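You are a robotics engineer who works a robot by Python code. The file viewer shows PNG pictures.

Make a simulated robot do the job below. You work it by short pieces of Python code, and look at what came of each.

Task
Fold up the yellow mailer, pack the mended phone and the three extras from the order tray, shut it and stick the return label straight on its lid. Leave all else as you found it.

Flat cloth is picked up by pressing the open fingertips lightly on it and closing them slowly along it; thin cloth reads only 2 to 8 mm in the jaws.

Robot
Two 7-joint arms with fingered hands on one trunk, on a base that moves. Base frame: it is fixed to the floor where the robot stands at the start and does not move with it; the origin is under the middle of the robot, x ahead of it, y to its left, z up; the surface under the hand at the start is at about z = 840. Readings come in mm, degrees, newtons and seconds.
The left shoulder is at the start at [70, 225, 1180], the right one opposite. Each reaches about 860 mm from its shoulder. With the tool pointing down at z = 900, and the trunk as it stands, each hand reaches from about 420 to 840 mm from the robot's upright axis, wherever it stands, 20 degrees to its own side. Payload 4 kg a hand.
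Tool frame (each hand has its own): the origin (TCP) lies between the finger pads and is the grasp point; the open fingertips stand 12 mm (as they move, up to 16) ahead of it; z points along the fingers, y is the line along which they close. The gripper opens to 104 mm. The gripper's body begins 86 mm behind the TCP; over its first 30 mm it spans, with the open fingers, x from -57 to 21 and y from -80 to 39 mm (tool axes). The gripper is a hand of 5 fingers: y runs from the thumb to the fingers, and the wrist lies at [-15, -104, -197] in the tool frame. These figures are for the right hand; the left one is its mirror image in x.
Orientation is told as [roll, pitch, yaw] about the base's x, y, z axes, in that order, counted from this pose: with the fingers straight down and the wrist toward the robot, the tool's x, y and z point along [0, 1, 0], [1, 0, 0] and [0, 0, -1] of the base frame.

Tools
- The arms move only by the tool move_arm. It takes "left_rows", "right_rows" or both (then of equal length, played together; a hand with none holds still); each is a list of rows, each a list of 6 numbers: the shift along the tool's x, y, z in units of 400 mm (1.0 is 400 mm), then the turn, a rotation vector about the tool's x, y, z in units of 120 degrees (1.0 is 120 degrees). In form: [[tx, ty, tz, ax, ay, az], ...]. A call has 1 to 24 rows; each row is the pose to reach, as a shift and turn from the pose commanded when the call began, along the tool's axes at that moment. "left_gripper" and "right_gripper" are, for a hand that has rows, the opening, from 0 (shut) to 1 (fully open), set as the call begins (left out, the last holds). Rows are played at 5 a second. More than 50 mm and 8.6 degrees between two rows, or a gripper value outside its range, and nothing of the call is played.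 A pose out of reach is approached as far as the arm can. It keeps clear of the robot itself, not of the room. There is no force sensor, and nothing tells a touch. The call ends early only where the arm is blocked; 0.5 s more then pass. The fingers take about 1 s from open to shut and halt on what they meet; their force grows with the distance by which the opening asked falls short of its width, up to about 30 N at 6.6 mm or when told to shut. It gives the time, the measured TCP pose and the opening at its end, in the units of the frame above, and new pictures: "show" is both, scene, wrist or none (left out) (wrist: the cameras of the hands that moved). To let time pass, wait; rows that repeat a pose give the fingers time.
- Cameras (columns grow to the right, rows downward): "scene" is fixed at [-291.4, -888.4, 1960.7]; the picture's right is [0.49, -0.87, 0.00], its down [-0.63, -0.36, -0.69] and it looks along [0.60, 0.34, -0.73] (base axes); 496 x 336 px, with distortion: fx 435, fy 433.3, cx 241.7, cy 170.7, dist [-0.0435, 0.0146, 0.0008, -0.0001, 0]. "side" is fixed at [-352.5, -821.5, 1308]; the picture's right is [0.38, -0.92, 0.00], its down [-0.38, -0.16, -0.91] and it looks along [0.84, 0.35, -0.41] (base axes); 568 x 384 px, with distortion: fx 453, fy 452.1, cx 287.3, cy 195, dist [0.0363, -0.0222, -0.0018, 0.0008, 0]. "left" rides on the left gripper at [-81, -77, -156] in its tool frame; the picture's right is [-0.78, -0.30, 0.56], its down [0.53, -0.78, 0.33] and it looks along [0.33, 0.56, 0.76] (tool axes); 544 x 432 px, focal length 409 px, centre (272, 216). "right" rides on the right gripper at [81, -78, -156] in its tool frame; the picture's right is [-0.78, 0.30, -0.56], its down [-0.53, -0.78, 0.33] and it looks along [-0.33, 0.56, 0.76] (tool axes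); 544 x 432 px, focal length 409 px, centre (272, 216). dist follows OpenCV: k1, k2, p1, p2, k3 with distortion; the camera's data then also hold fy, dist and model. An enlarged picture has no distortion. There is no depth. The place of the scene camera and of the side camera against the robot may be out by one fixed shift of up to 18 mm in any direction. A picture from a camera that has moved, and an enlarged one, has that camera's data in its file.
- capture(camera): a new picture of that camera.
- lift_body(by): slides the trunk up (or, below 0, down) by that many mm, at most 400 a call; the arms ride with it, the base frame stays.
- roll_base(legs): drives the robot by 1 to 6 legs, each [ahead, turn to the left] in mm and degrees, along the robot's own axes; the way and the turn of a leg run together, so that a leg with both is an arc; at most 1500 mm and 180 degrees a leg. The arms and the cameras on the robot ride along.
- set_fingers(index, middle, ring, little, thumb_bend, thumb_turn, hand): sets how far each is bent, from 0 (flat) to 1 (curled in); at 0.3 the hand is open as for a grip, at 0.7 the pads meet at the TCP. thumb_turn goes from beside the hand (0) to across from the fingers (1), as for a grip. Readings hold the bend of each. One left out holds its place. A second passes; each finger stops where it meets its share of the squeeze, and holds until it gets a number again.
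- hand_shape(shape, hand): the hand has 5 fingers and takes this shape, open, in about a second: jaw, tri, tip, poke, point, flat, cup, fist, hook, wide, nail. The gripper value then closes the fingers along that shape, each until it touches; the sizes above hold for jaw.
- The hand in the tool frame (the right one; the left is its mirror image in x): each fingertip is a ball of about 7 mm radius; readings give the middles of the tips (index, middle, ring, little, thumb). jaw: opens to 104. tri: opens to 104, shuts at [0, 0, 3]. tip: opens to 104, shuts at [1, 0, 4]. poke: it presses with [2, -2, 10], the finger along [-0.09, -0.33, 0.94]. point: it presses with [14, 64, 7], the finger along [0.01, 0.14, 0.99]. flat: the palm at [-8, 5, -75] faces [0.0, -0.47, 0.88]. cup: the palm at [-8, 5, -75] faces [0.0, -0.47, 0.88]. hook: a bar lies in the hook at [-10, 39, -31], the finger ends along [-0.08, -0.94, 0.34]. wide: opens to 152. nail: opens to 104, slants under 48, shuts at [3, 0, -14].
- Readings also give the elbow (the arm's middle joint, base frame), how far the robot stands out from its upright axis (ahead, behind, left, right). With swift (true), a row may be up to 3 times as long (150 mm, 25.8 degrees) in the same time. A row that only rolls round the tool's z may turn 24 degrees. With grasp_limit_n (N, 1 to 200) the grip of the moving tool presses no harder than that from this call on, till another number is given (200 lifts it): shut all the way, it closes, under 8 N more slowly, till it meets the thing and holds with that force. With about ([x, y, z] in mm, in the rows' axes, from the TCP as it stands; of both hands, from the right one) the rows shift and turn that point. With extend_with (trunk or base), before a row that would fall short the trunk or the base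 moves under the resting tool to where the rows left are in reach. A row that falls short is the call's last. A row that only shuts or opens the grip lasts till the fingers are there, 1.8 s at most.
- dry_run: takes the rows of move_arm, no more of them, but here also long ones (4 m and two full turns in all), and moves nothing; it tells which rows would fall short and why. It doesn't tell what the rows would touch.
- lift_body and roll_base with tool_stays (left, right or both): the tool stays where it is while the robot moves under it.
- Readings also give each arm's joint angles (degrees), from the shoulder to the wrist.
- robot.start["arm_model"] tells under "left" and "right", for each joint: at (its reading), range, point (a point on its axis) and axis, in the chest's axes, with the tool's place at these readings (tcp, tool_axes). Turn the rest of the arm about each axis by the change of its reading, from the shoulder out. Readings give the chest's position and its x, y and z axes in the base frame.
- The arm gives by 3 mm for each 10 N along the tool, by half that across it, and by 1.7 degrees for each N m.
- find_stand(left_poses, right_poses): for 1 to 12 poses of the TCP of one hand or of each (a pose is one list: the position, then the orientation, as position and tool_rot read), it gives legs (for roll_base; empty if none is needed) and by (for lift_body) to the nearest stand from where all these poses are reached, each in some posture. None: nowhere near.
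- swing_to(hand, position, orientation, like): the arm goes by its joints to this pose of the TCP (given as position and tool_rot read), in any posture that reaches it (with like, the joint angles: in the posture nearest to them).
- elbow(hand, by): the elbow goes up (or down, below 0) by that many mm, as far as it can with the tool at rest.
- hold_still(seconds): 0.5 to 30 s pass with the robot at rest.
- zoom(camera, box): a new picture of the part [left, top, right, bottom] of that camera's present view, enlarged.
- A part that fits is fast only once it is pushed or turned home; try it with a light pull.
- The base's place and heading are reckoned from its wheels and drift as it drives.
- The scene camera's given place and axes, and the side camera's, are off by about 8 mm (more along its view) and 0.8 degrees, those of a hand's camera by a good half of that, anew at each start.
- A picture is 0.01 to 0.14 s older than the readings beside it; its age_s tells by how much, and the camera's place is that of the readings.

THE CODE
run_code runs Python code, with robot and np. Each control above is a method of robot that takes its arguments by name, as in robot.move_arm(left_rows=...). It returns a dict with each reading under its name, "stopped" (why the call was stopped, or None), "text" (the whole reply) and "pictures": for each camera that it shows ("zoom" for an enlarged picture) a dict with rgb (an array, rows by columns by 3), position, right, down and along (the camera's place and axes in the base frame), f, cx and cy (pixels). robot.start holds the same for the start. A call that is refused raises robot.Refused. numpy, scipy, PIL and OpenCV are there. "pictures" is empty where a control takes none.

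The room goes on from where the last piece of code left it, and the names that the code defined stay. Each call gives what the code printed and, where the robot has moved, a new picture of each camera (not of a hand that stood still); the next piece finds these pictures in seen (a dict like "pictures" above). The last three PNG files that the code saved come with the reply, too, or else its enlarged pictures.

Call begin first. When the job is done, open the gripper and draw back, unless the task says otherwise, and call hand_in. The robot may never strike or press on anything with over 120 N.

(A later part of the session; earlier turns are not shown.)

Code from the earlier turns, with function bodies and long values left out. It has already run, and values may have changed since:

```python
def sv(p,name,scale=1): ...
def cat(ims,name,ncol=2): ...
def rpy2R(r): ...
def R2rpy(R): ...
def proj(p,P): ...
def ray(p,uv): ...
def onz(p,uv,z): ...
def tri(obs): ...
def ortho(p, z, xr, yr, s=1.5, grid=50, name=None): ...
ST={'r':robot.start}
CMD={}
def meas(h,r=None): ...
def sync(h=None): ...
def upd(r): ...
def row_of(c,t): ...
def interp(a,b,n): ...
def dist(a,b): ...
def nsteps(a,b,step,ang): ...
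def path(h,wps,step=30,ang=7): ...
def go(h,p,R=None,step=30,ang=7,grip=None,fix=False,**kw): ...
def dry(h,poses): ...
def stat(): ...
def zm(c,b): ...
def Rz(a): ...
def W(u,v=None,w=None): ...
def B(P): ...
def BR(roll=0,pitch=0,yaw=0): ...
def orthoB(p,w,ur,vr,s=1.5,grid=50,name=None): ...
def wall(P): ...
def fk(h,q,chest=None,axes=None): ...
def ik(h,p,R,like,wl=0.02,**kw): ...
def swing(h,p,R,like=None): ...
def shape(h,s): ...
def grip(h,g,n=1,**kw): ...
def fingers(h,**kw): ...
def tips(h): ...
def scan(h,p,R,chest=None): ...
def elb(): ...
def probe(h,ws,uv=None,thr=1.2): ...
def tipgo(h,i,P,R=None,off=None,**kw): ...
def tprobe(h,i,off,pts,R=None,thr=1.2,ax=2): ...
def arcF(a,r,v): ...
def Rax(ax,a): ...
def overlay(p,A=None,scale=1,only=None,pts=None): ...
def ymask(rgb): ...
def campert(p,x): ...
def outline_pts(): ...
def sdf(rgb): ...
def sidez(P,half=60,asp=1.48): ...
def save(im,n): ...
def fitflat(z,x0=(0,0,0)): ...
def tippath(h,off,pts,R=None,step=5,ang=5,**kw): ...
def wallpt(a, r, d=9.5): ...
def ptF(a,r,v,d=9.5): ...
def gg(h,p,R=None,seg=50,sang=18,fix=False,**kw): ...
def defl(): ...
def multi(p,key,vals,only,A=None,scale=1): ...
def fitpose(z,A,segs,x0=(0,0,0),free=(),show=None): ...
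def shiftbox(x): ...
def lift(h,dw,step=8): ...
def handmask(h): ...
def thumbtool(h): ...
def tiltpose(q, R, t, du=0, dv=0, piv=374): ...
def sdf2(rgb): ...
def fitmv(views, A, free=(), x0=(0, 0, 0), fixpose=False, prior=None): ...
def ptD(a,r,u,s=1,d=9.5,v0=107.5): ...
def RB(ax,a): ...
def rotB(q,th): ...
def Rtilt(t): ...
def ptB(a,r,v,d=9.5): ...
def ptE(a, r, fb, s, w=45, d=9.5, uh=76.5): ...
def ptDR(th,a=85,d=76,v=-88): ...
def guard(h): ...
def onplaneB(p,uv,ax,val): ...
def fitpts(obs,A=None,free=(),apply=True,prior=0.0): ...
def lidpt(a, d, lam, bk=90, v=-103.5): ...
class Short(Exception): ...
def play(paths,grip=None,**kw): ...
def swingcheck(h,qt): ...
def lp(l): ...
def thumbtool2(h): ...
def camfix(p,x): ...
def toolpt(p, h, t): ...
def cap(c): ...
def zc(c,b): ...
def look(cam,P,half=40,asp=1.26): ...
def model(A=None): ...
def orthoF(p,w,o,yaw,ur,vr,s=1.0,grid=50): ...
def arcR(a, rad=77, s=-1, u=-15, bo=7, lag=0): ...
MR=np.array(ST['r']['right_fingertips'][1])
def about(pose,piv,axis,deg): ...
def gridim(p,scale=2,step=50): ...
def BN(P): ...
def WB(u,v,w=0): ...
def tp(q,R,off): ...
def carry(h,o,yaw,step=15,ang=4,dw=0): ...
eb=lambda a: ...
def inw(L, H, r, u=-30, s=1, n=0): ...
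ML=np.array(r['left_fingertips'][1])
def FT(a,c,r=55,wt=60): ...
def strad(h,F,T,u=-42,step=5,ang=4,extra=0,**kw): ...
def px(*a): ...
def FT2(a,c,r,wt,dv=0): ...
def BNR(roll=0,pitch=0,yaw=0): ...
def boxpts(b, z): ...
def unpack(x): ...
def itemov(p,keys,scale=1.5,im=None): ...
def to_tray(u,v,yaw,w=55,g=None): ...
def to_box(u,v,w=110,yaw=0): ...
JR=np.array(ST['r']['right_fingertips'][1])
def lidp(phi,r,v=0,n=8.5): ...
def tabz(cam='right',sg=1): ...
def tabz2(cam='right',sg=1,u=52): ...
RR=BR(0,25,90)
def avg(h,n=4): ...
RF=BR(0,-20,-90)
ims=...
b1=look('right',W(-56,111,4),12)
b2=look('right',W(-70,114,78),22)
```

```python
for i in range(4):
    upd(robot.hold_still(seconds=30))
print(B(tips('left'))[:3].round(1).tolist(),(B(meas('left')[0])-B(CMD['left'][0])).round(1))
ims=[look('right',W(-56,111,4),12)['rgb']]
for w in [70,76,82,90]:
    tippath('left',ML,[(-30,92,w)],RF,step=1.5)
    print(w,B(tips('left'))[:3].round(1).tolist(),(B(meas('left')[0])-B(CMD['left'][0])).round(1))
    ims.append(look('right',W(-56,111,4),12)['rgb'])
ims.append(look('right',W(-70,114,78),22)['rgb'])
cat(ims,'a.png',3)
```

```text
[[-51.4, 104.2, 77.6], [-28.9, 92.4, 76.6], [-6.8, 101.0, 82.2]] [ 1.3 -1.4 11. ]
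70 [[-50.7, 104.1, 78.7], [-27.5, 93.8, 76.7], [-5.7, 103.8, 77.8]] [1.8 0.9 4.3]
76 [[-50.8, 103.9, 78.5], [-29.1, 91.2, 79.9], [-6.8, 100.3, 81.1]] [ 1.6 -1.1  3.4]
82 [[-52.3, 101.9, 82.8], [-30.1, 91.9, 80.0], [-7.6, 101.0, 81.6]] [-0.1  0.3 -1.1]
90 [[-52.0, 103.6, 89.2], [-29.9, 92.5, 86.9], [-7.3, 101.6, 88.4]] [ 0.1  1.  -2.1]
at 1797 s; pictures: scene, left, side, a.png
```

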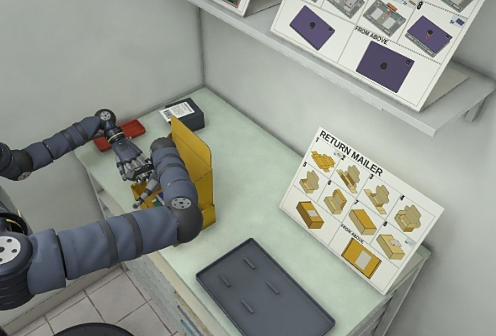

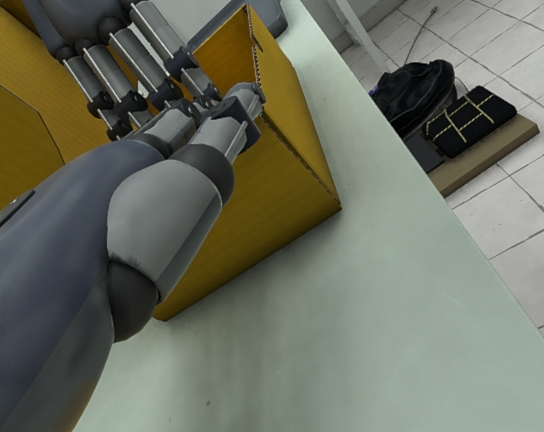

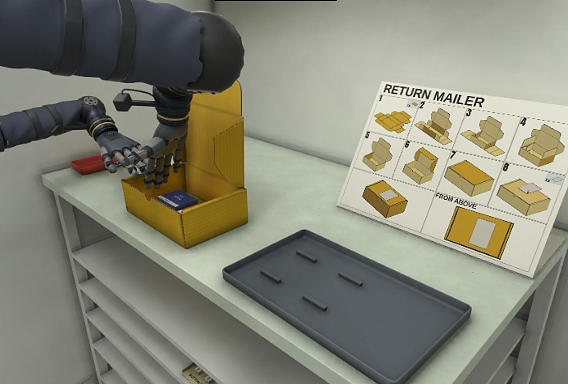

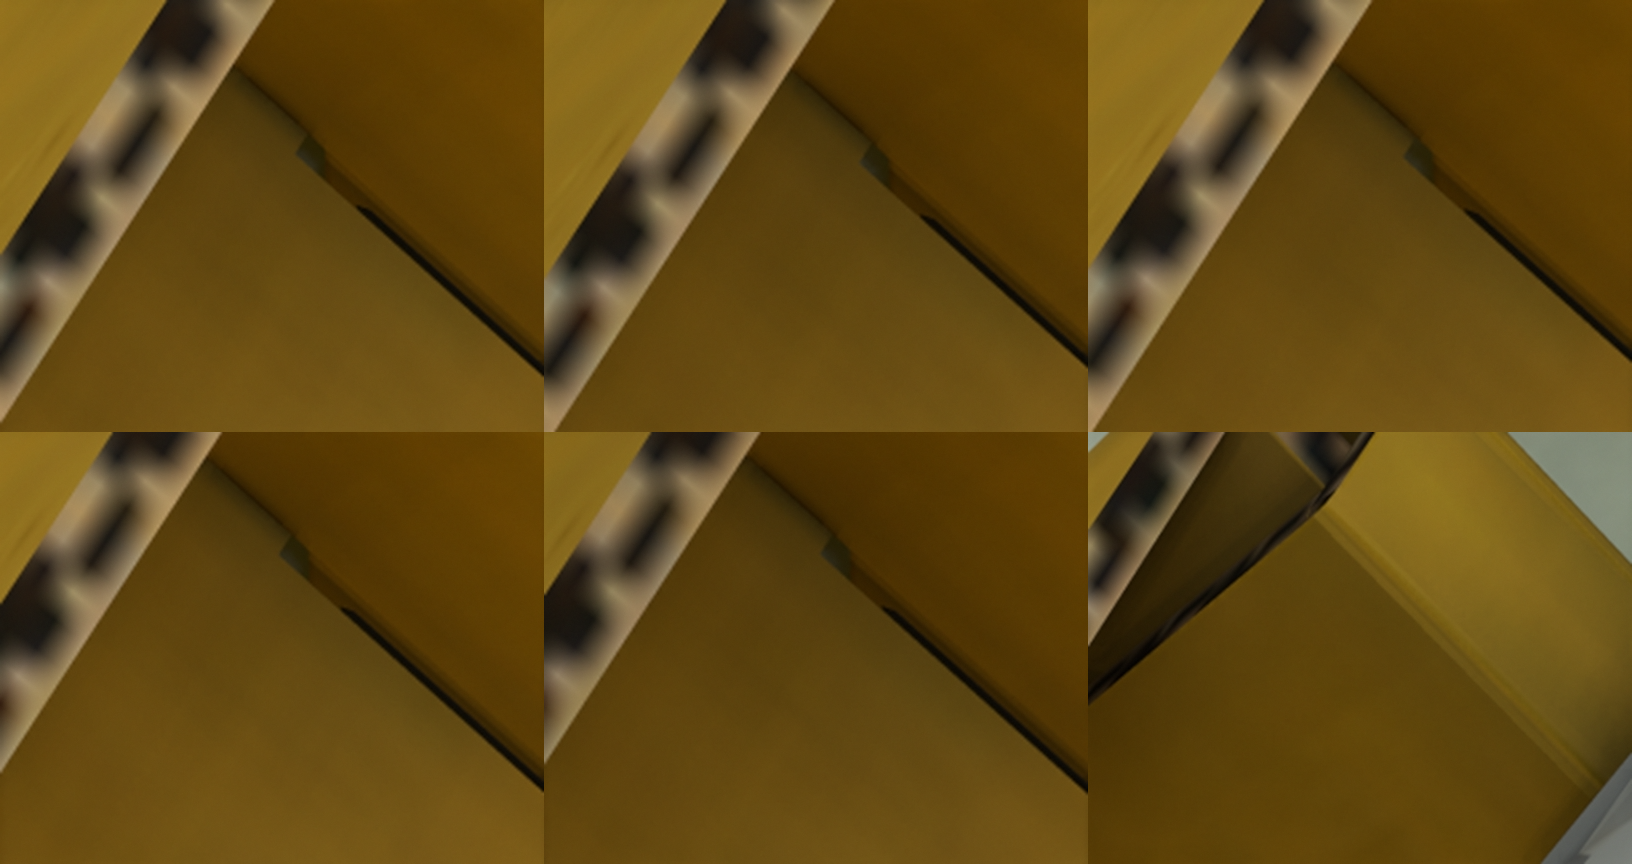

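```python
tippath('left',ML,[(-30,100,120),(-40,130,170)],RF,step=12)
tippath('right',MR,[(-25,50,110),(-35,10,170)],RR,step=12)
shape('right','jaw'); grip('right',1.0)
gg('right',W(-80,-120,160),BR(0,0,40))
shape('left','jaw'); grip('left',1.0)
gg('left',W(-80,120,170),BR(0,0,-40))
stat(); print(elb())
ims=[look('right',W(40,113,4),24)['rgb'],look('right',W(-40,113,4),24)['rgb'],look('left',W(40,-109,4),24)['rgb'],look('left',W(-40,-109,4),24)['rgb']]
cat(ims,'a.png',2)
```

```text
left [363.2, -131.2, 1007.4] [0.3, 0.1, -61.3] w 102.8 j [13.3, 24.2, -10.8, 127.8, 40.1, -94.9, -6.0] elb [167.9, 155.3, 1012.5] err [ 1.   0.6 -2.6]
right [275.9, -357.9, 998.8] [0.2, -0.4, 18.6] w 96.4 j [72.5, 47.5, -91.5, 124.4, 46.1, -56.3, 46.1] elb [-8.5, -650.1, 1228.8] err [ 1.  -2.6 -1.2]
base [-112.1, -111.8, -22.2] chest [-111.9, -116.8, 1301.4] t 1813.4
184
at 1814 s; pictures: scene, right, left, side, a.png
```

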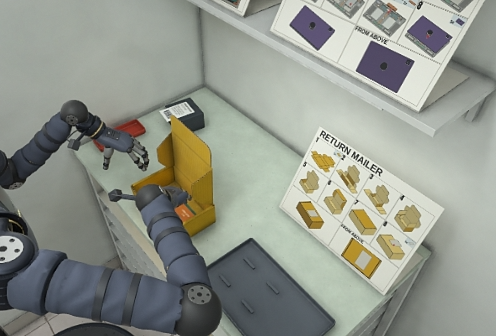

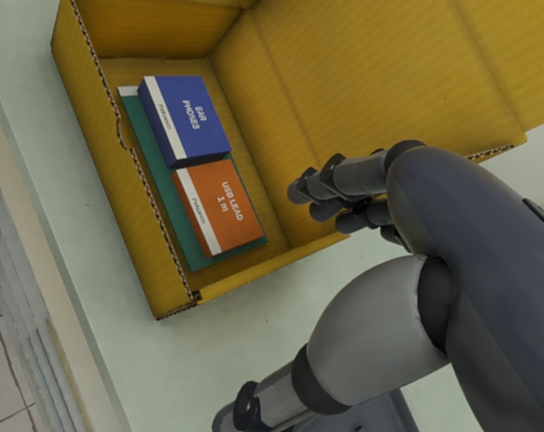

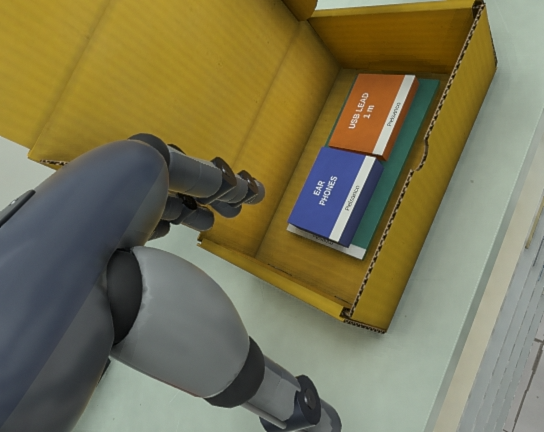

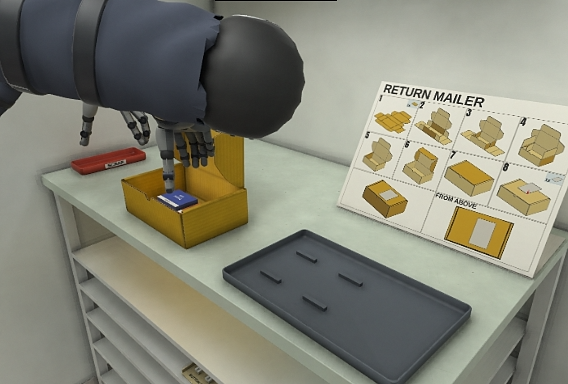

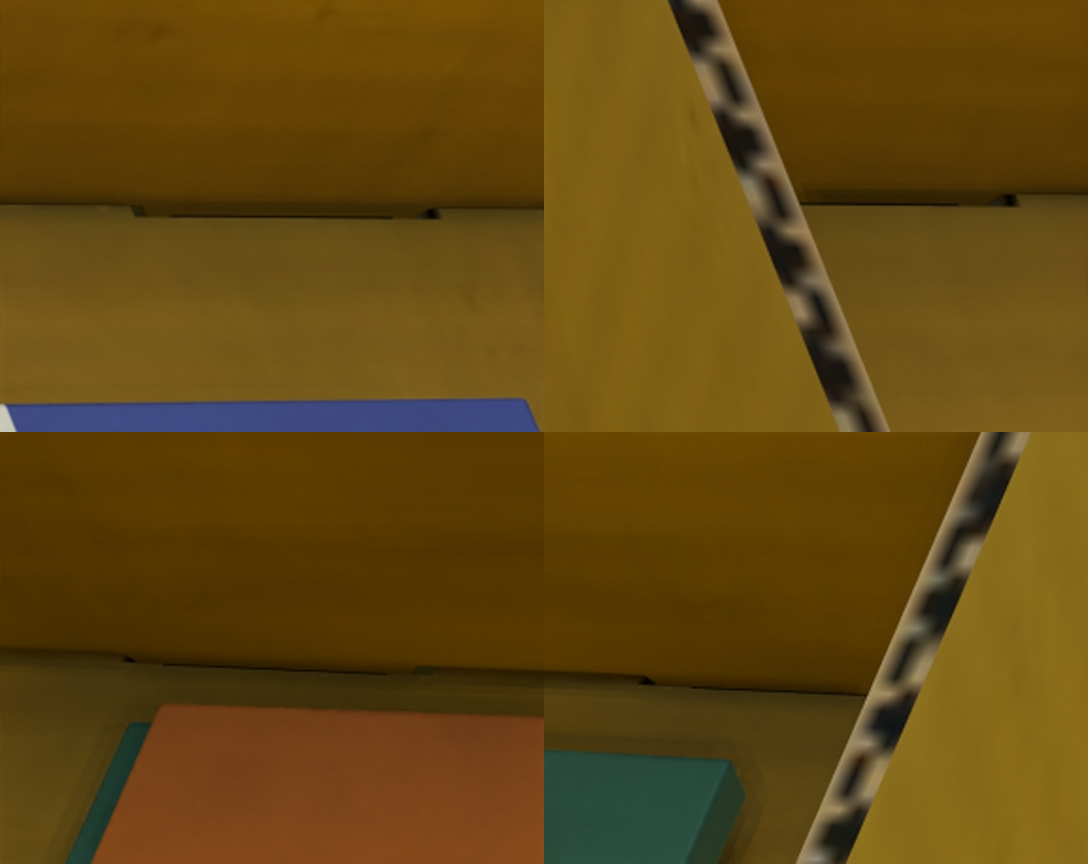

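```python
shiftbox(np.array([0,3.5,0]))
pr=cap('right'); pl=cap('left'); pd=sidez(W(0,0,50),125)
on=['F','Bk','base','Lid','DL','DR']
cat([overlay(pr,scale=1.5,only=on),overlay(pl,scale=1.5,only=on),overlay(pd,scale=1.43,only=on),overlay(look('scene',W(20,0,130),110),scale=1.5,only=on+['T'])],'a.png',2)
```

```text
at 1817 s; pictures: a.png
```

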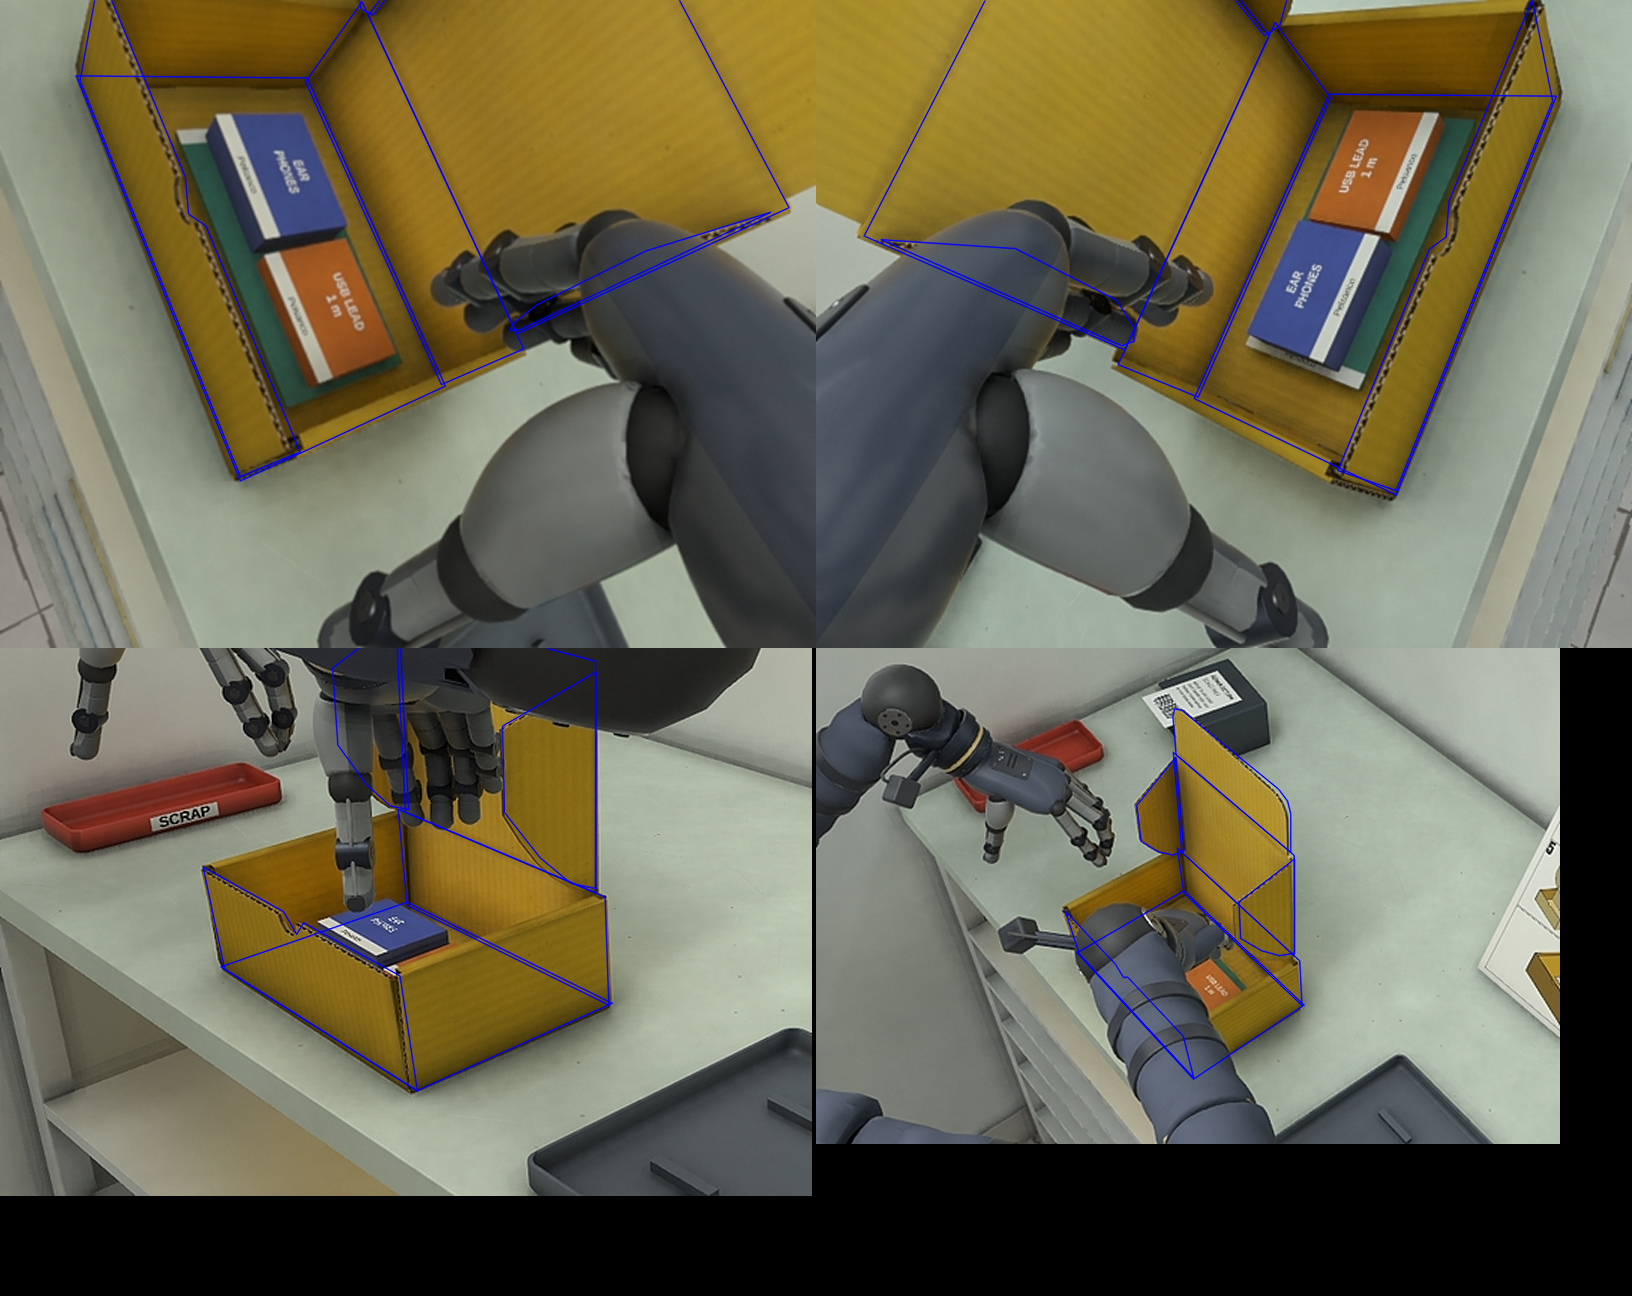

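```python
shiftbox(np.array([-0.8,0,0]))
gg('left',W(-30,215,130),BR(0,-10,-80))
shape('left','flat')
gg('left',*tp((-5,125,125),RF,ML))
tippath('left',ML,[(-5,117,95)],RF,step=8)
print(B(tips('left')).round(1),elb())
like=np.array(ST['r']['right_joint angles'],float)
for phi,pit,r in [(0,0,270),(0,0,200),(15,0,200),(30,-5,200),(45,-10,200),(60,-15,200),(75,-20,200),(90,-20,205)]:
    R=BR(0,pit,10); p,_=tp(lidp(phi,r,10),R,JR); q,e=ik('right',p,R,like); like=q
    print(phi,B(p).round(),q.round(),round(e,1),B(fk('right',q)[2][3]).round())
```

```text
[[-27.6 128.9  92.4]
 [ -5.2 117.8  91.6]
 [ 15.9 127.9  93.2]
 [ 38.2 154.   93.3]
 [-57.1 174.2 101.1]] 160
0 [ 27.  12. 353.] [ 95.  12. -80.  94.  61. -88.  70.] 0.0 [-135. -320.  494.]
0 [ 27.  12. 283.] [ 89.  13. -85.  96.  54. -83.  73.] 0.0 [-135. -325.  456.]
15 [-25.  12. 278.] [ 88.  14. -86. 106.  53. -88.  81.] 0.0 [-136. -331.  454.]
30 [-75.  12. 256.] [ 86.  13. -90. 118.  44. -94.  92.] 0.0 [-136. -330.  437.]
45 [-117.   12.  220.] [ 82.  11. -97. 126.  33. -99. 102.] 0.0 [-137. -316.  411.]
60 [-150.   12.  175.] [  76.    7. -107.  129.   19. -105.  110.] 0.0 [-142. -296.  378.]
75 [-171.   12.  123.] [  70.    4. -119.  126.    6. -108.  116.] 0.0 [-152. -276.  341.]
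90 [-185.   12.   72.] [  65.    2. -125.  120.    1. -106.  120.] 0.0 [-165. -268.  312.]
at 1826 s; pictures: scene, left, side
```

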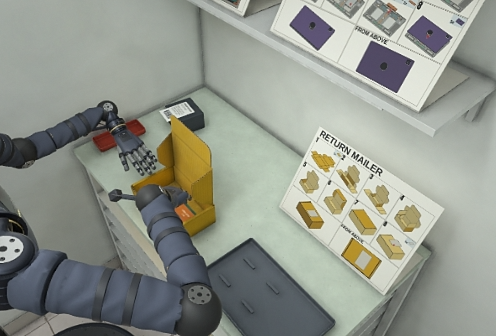

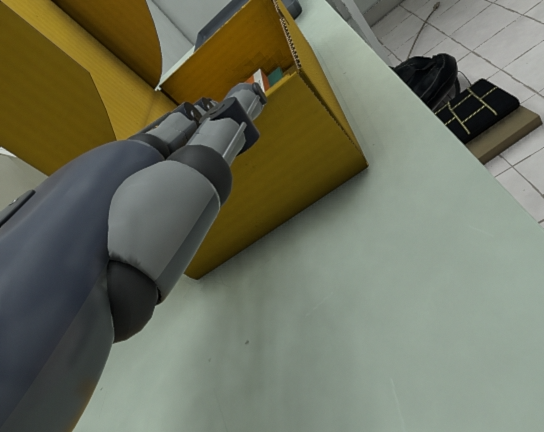

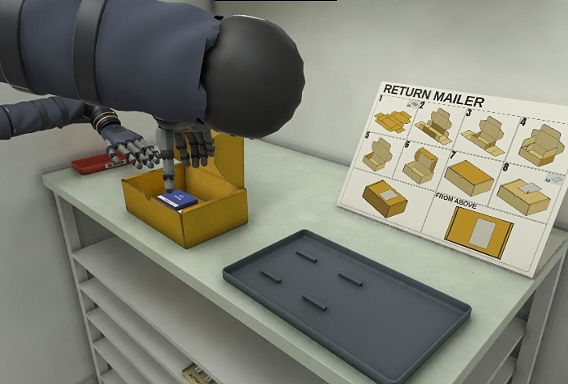

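```python
tippath('left',ML,[(-5,116,81)],RF,step=2)
print(B(tips('left'))[1].round(1),(B(meas('left')[0])-B(CMD['left'][0])).round(1))
a=look('right',W(-5,114,84),30)['rgb']
gg('right',W(-70,-60,260),BR(0,0,20))
gg('right',W(-50,12,335),BR(0,0,0))
gg('right',*tp((105,0,335),BR(0,0,0),JR))
tippath('right',JR,[(103,0,282)],BR(0,0,0),step=12)
print(B(tips('right')).round(1),B(tips('left'))[1].round(1))
cat([a,overlay(cap('right'),only=['Lid','T','F']),overlay(sidez(W(50,0,230),120),only=['Lid','T','F'])],'a.png',3)
```

```text
[ -3.1 114.6  85.2] [ 0.7 -0.6  0.4]
[[104.9  17.6 285. ]
 [104.1   0.5 283.2]
 [104.7 -14.9 287.3]
 [101.8 -31.5 305.2]
 [-14.1  11.4 284.8]] [ -6.3 116.6  85.8]
at 1840 s; pictures: scene, right, left, side, a.png
```

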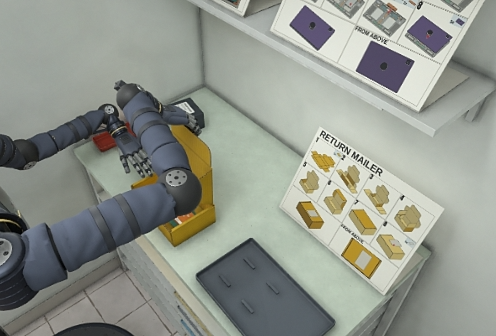

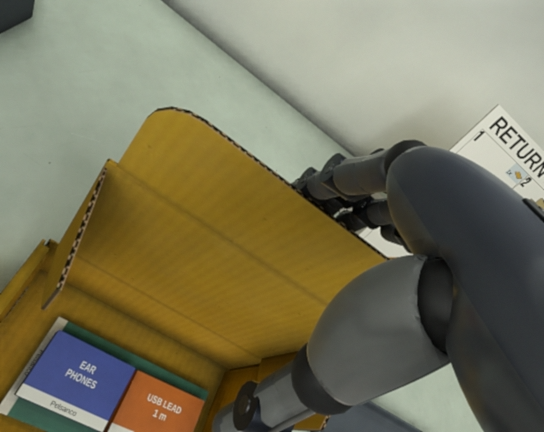

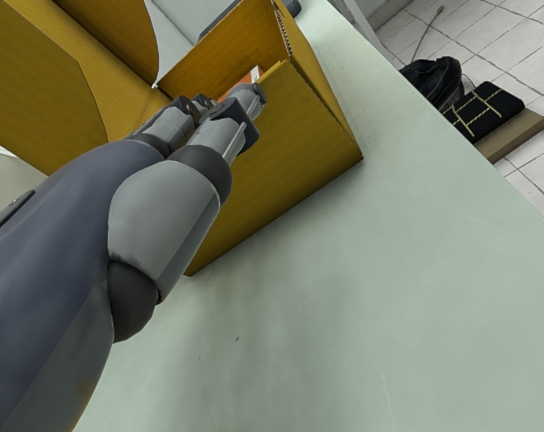

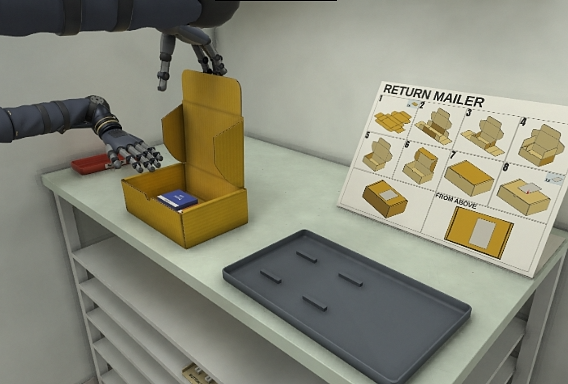

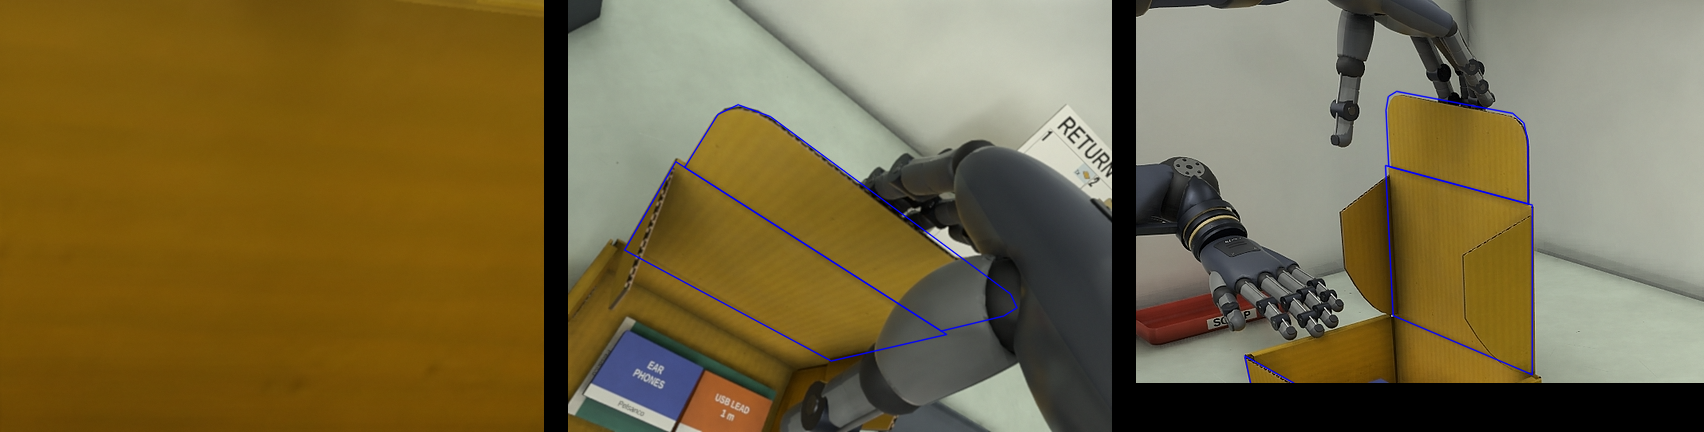

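```python
tippath('left',ML,[(-5,116,77)],RF,step=2)
print(B(tips('left'))[1].round(1),(B(meas('left')[0])-B(CMD['left'][0])).round(1))
def pitA(phi): return float(np.interp(phi,[0,15,75,90],[0,0,-20,-20]))
def arcA(phis,step=6):
    return tippath('right',JR,[lidp(p,205-8*p/90,0) for p in phis],[BR(0,pitA(p),0) for p in phis],step=step)
def chk(A=None,half=130,P=(0,0,140),on=('Lid','T','F','DL','DR','base')):
    global pd,pr
    pd=sidez(W(*P),half); pr=cap('right')
    cat([overlay(pd,A,scale=1.5,only=on),overlay(pr,A,scale=1.33,only=on)],'a.png',2)
arcA([-2,5,10,15])
print(B(tips('right'))[1].round(1),lidp(15,204))
arcA([20,25,30,35])
print(B(tips('right'))[1].round(1),lidp(35,202))
chk({'Lid':35})
```

```text
[ -4.1 114.5  83.8] [ 0.8 -0.5  4. ]
[ 36.    0.2 278.7] (np.float64(32.41128432254285), 0, np.float64(278.74883044634134))
[-28.5   1.3 251.2] (np.float64(-31.899647766454866), 0, np.float64(249.84411265536022))
at 1850 s; pictures: scene, right, side, a.png
```

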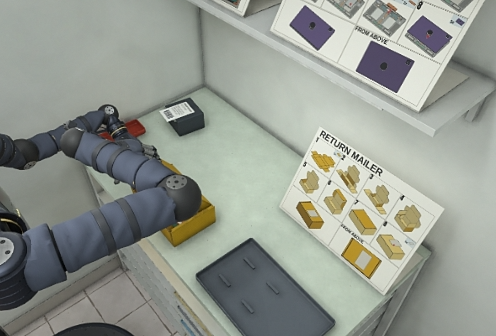

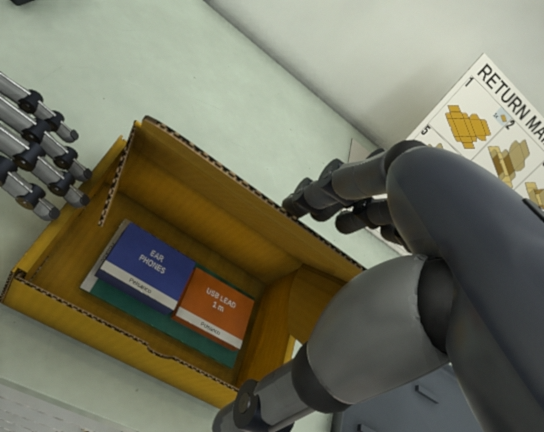

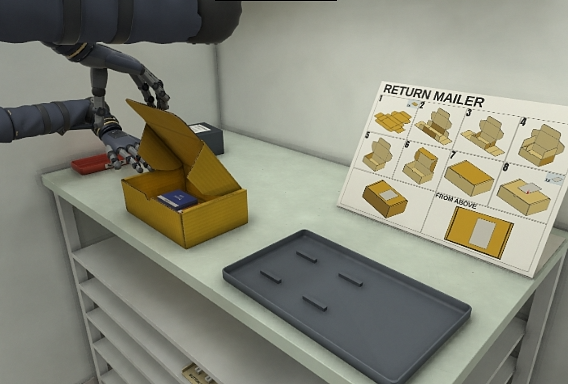

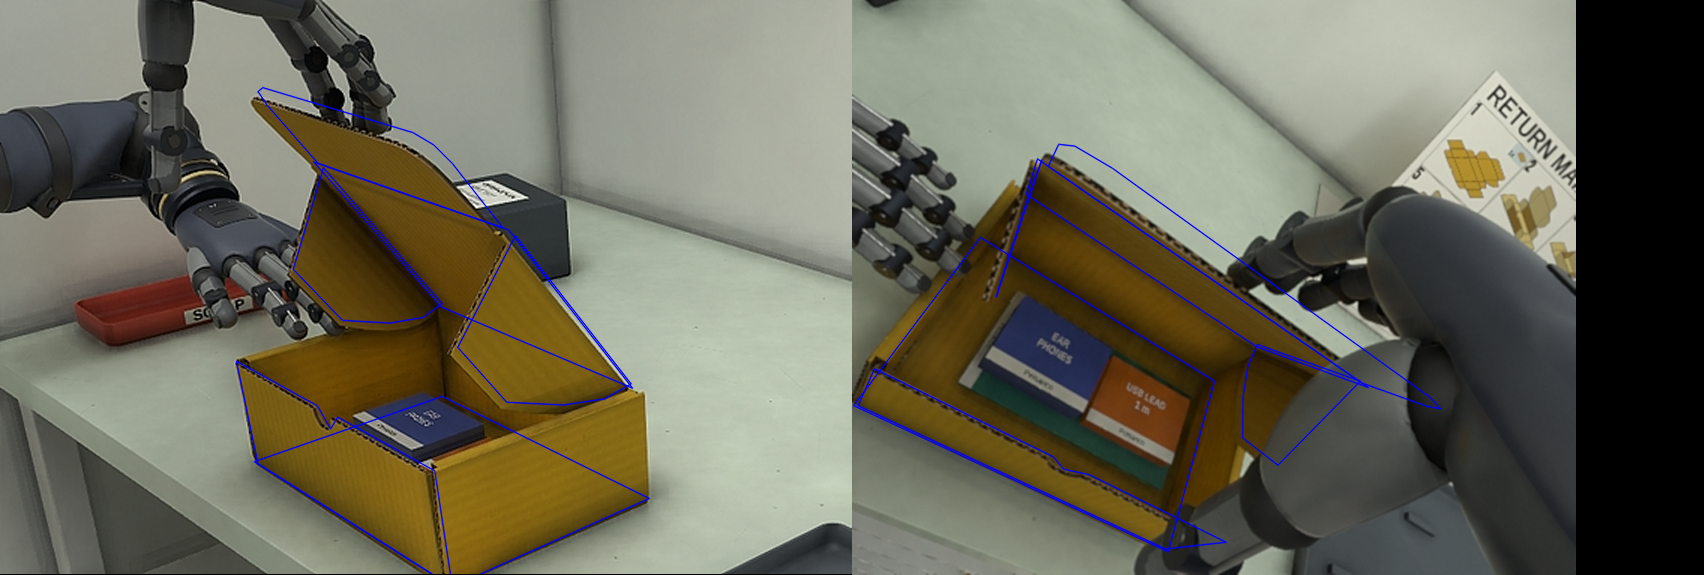

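```python
arcA([40,45,50,55,60])
print(B(tips('right'))[1].round(1),np.round(lidp(60,200),1),B(tips('left'))[1].round(1))
chk({'Lid':61},half=110,P=(-10,0,110))
```

```text
[-88.2   0.2 187.6] [-92.    0.  186.9] [ -4.5 117.6  84.5]
at 1854 s; pictures: scene, right, side, a.png
```

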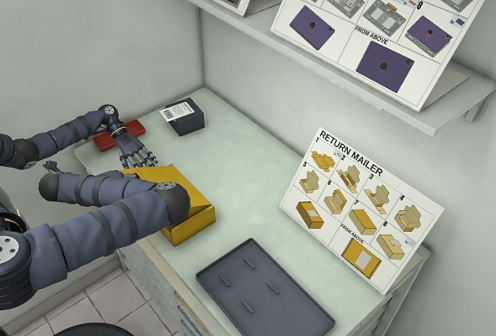

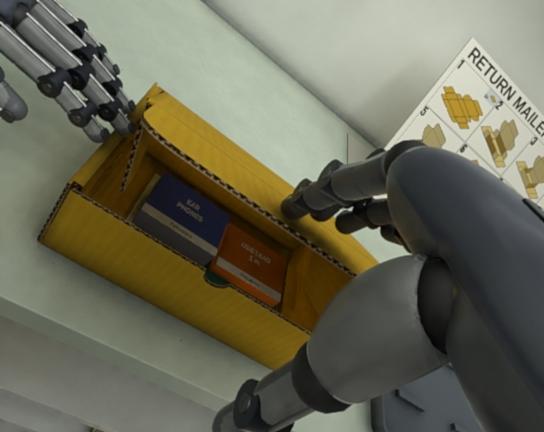

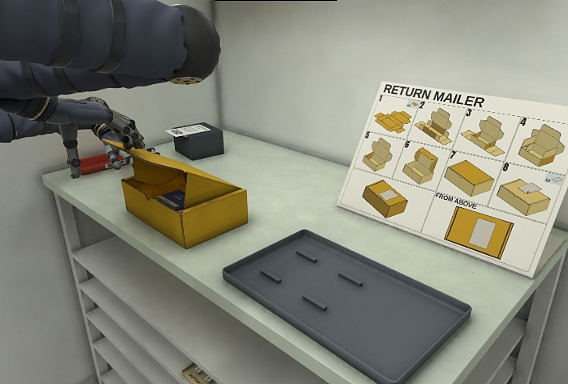

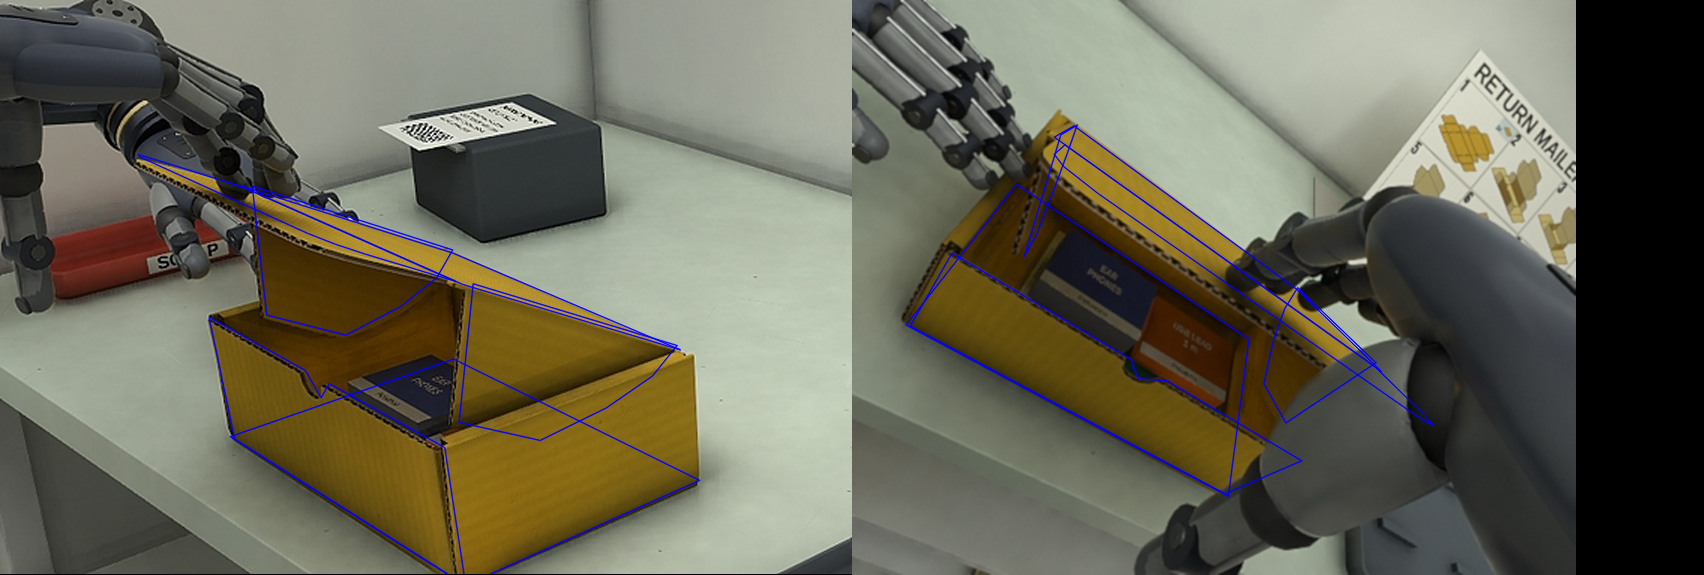

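```python
from scipy.optimize import brentq
def fp(dl,b,rf,n=8.5,v=0):
    d=np.radians(dl); g=np.radians(b-dl)
    c=np.array([77-150*np.cos(d),79.5+150*np.sin(d)])
    P=c+rf*np.array([-np.cos(g),-np.sin(g)])+n*np.array([-np.sin(g),np.cos(g)])
    return (float(P[0]),v,float(P[1]))
def anv(b,E=(-81,79)):
    def f(dl):
        d=np.radians(dl); g=np.radians(b-dl); c=np.array([77-150*np.cos(d),79.5+150*np.sin(d)])
        return (np.array(E)-c)@np.array([-np.sin(g),np.cos(g)])+1.5
    return brentq(f,-3,40)
print([(b,round(anv(b),1),np.round(fp(anv(b),b,47),0).tolist()) for b in [10,25,40,55,65,75,85]])
arcA([65,70,75,80,85])
R20=BR(0,-20,0)
tippath('right',JR,[fp(anv(b),b,48-b*0.06) for b in [10,20,30,40]],R20,step=4)
print(B(tips('right'))[:3].round(1),np.round(fp(anv(40),40,45.6),1),B(tips('left'))[1].round(1),ST['r']['right_joint angles'])
chk({'Lid':90-anv(40),'T':40},half=100,P=(-30,0,70))
```

```text
[(10, 0.9, [-121.0, 0.0, 83.0]), (25, 1.8, [-119.0, 0.0, 73.0]), (40, 2.9, [-115.0, 0.0, 66.0]), (55, 4.6, [-109.0, 0.0, 61.0]), (65, 6.5, [-104.0, 0.0, 61.0]), (75, 9.7, [-98.0, 0.0, 65.0]), (85, 15.4, [-92.0, 0.0, 78.0])]
[[-118.6   18.8   71.9]
 [-114.9    1.4   73. ]
 [-116.   -14.    77. ]] [-114.3    0.    66.3] [ -4.9 117.3  84.7] [52.2, 4.4, -115.2, 112.0, -8.0, -109.5, 112.4]
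at 1861 s; pictures: scene, right, side, a.png
```

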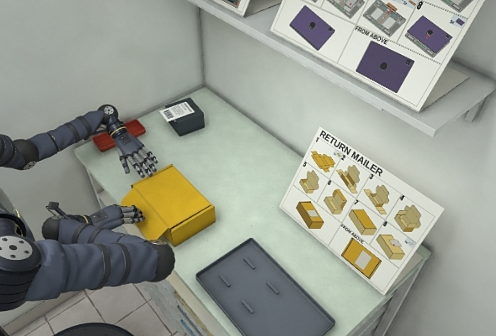

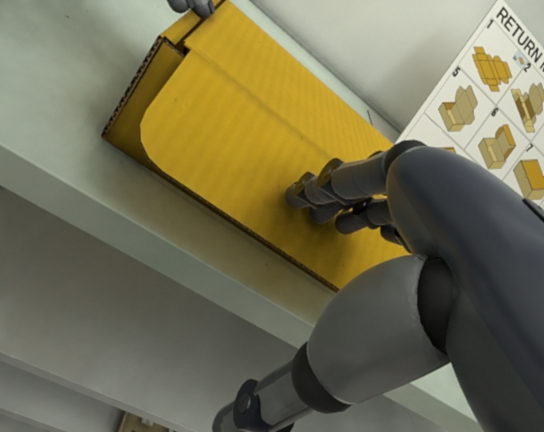

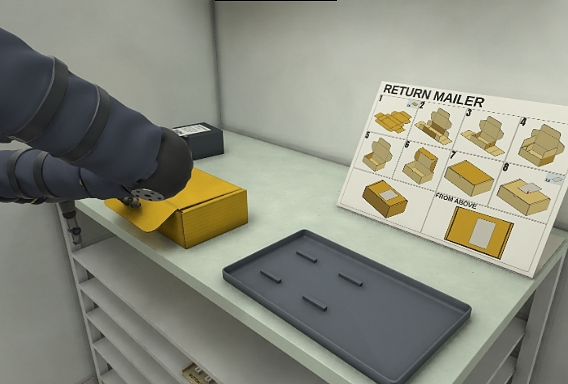

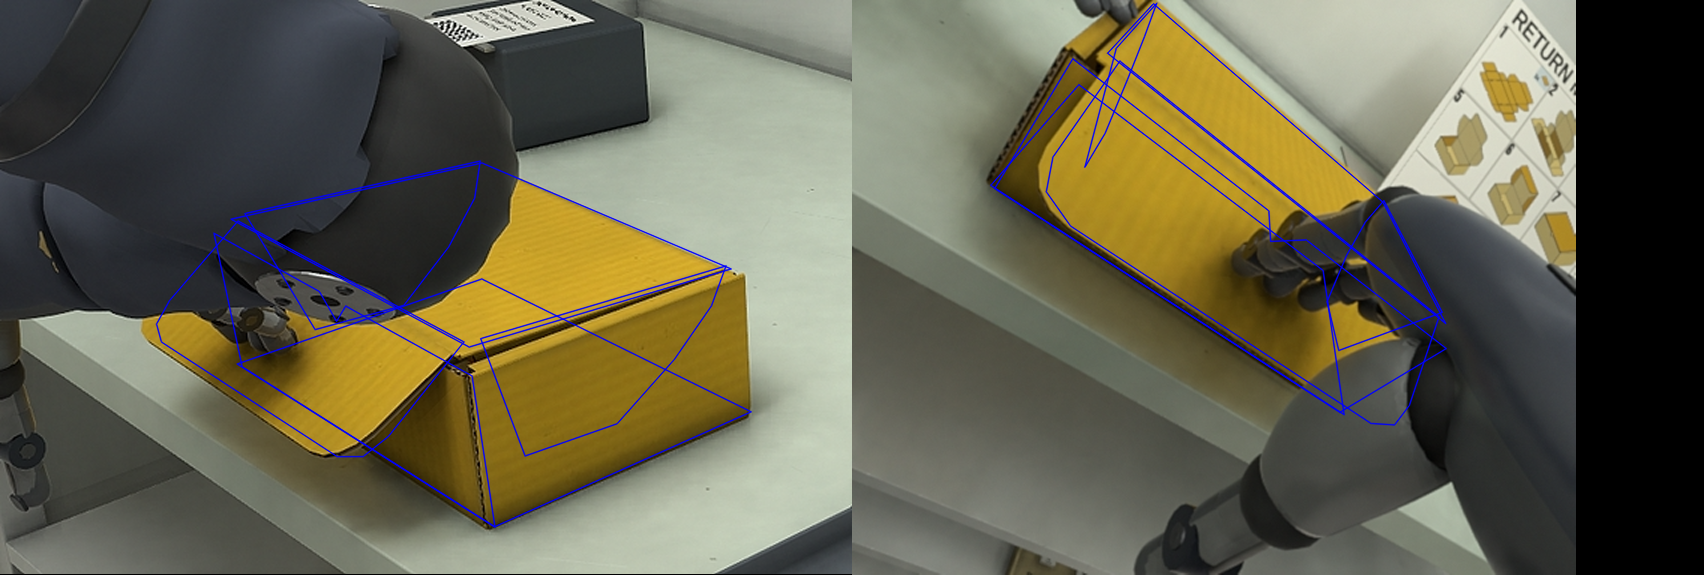

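```python
upd(robot.elbow(hand='right',by=60)); print(ST['r']['right_joint angles'],B(tips('right'))[1].round(1))
z1=sidez(W(-90,-108,65),36); z2=look('right',W(-78,108,80),22); z3=look('left',W(-95,100,65),40); z4=sidez(W(70,-112,75),30)
A={'Lid':88,'T':33}
on=('Lid','T','F','Bk')
cat([overlay(z,A,scale=1.4,only=on) for z in (z1,z2,z3,z4)],'a.png',2)
print(np.round(model(A)['Lid'],1),np.round(model(A)['T'],1))
```

```text
[65.5, -3.5, -126.9, 112.0, 8.1, -109.3, 129.9] [-114.3   -0.4   72.3]
[[  77.8 -107.5   77.9]
 [ -72.  -107.5   85.7]
 [ -72.   107.5   85.7]
 [  77.8  107.5   77.9]] [[ -71.2 -102.    85.9]
 [-116.2 -102.    59.9]
 [-127.5  -97.    53.4]
 [-132.7  -83.    50.4]
 [-132.7   83.    50.4]
 [-127.5   97.    53.4]
 [-116.2  102.    59.9]
 [ -71.2  102.    85.9]]
at 1863 s; pictures: scene, side, a.png
```

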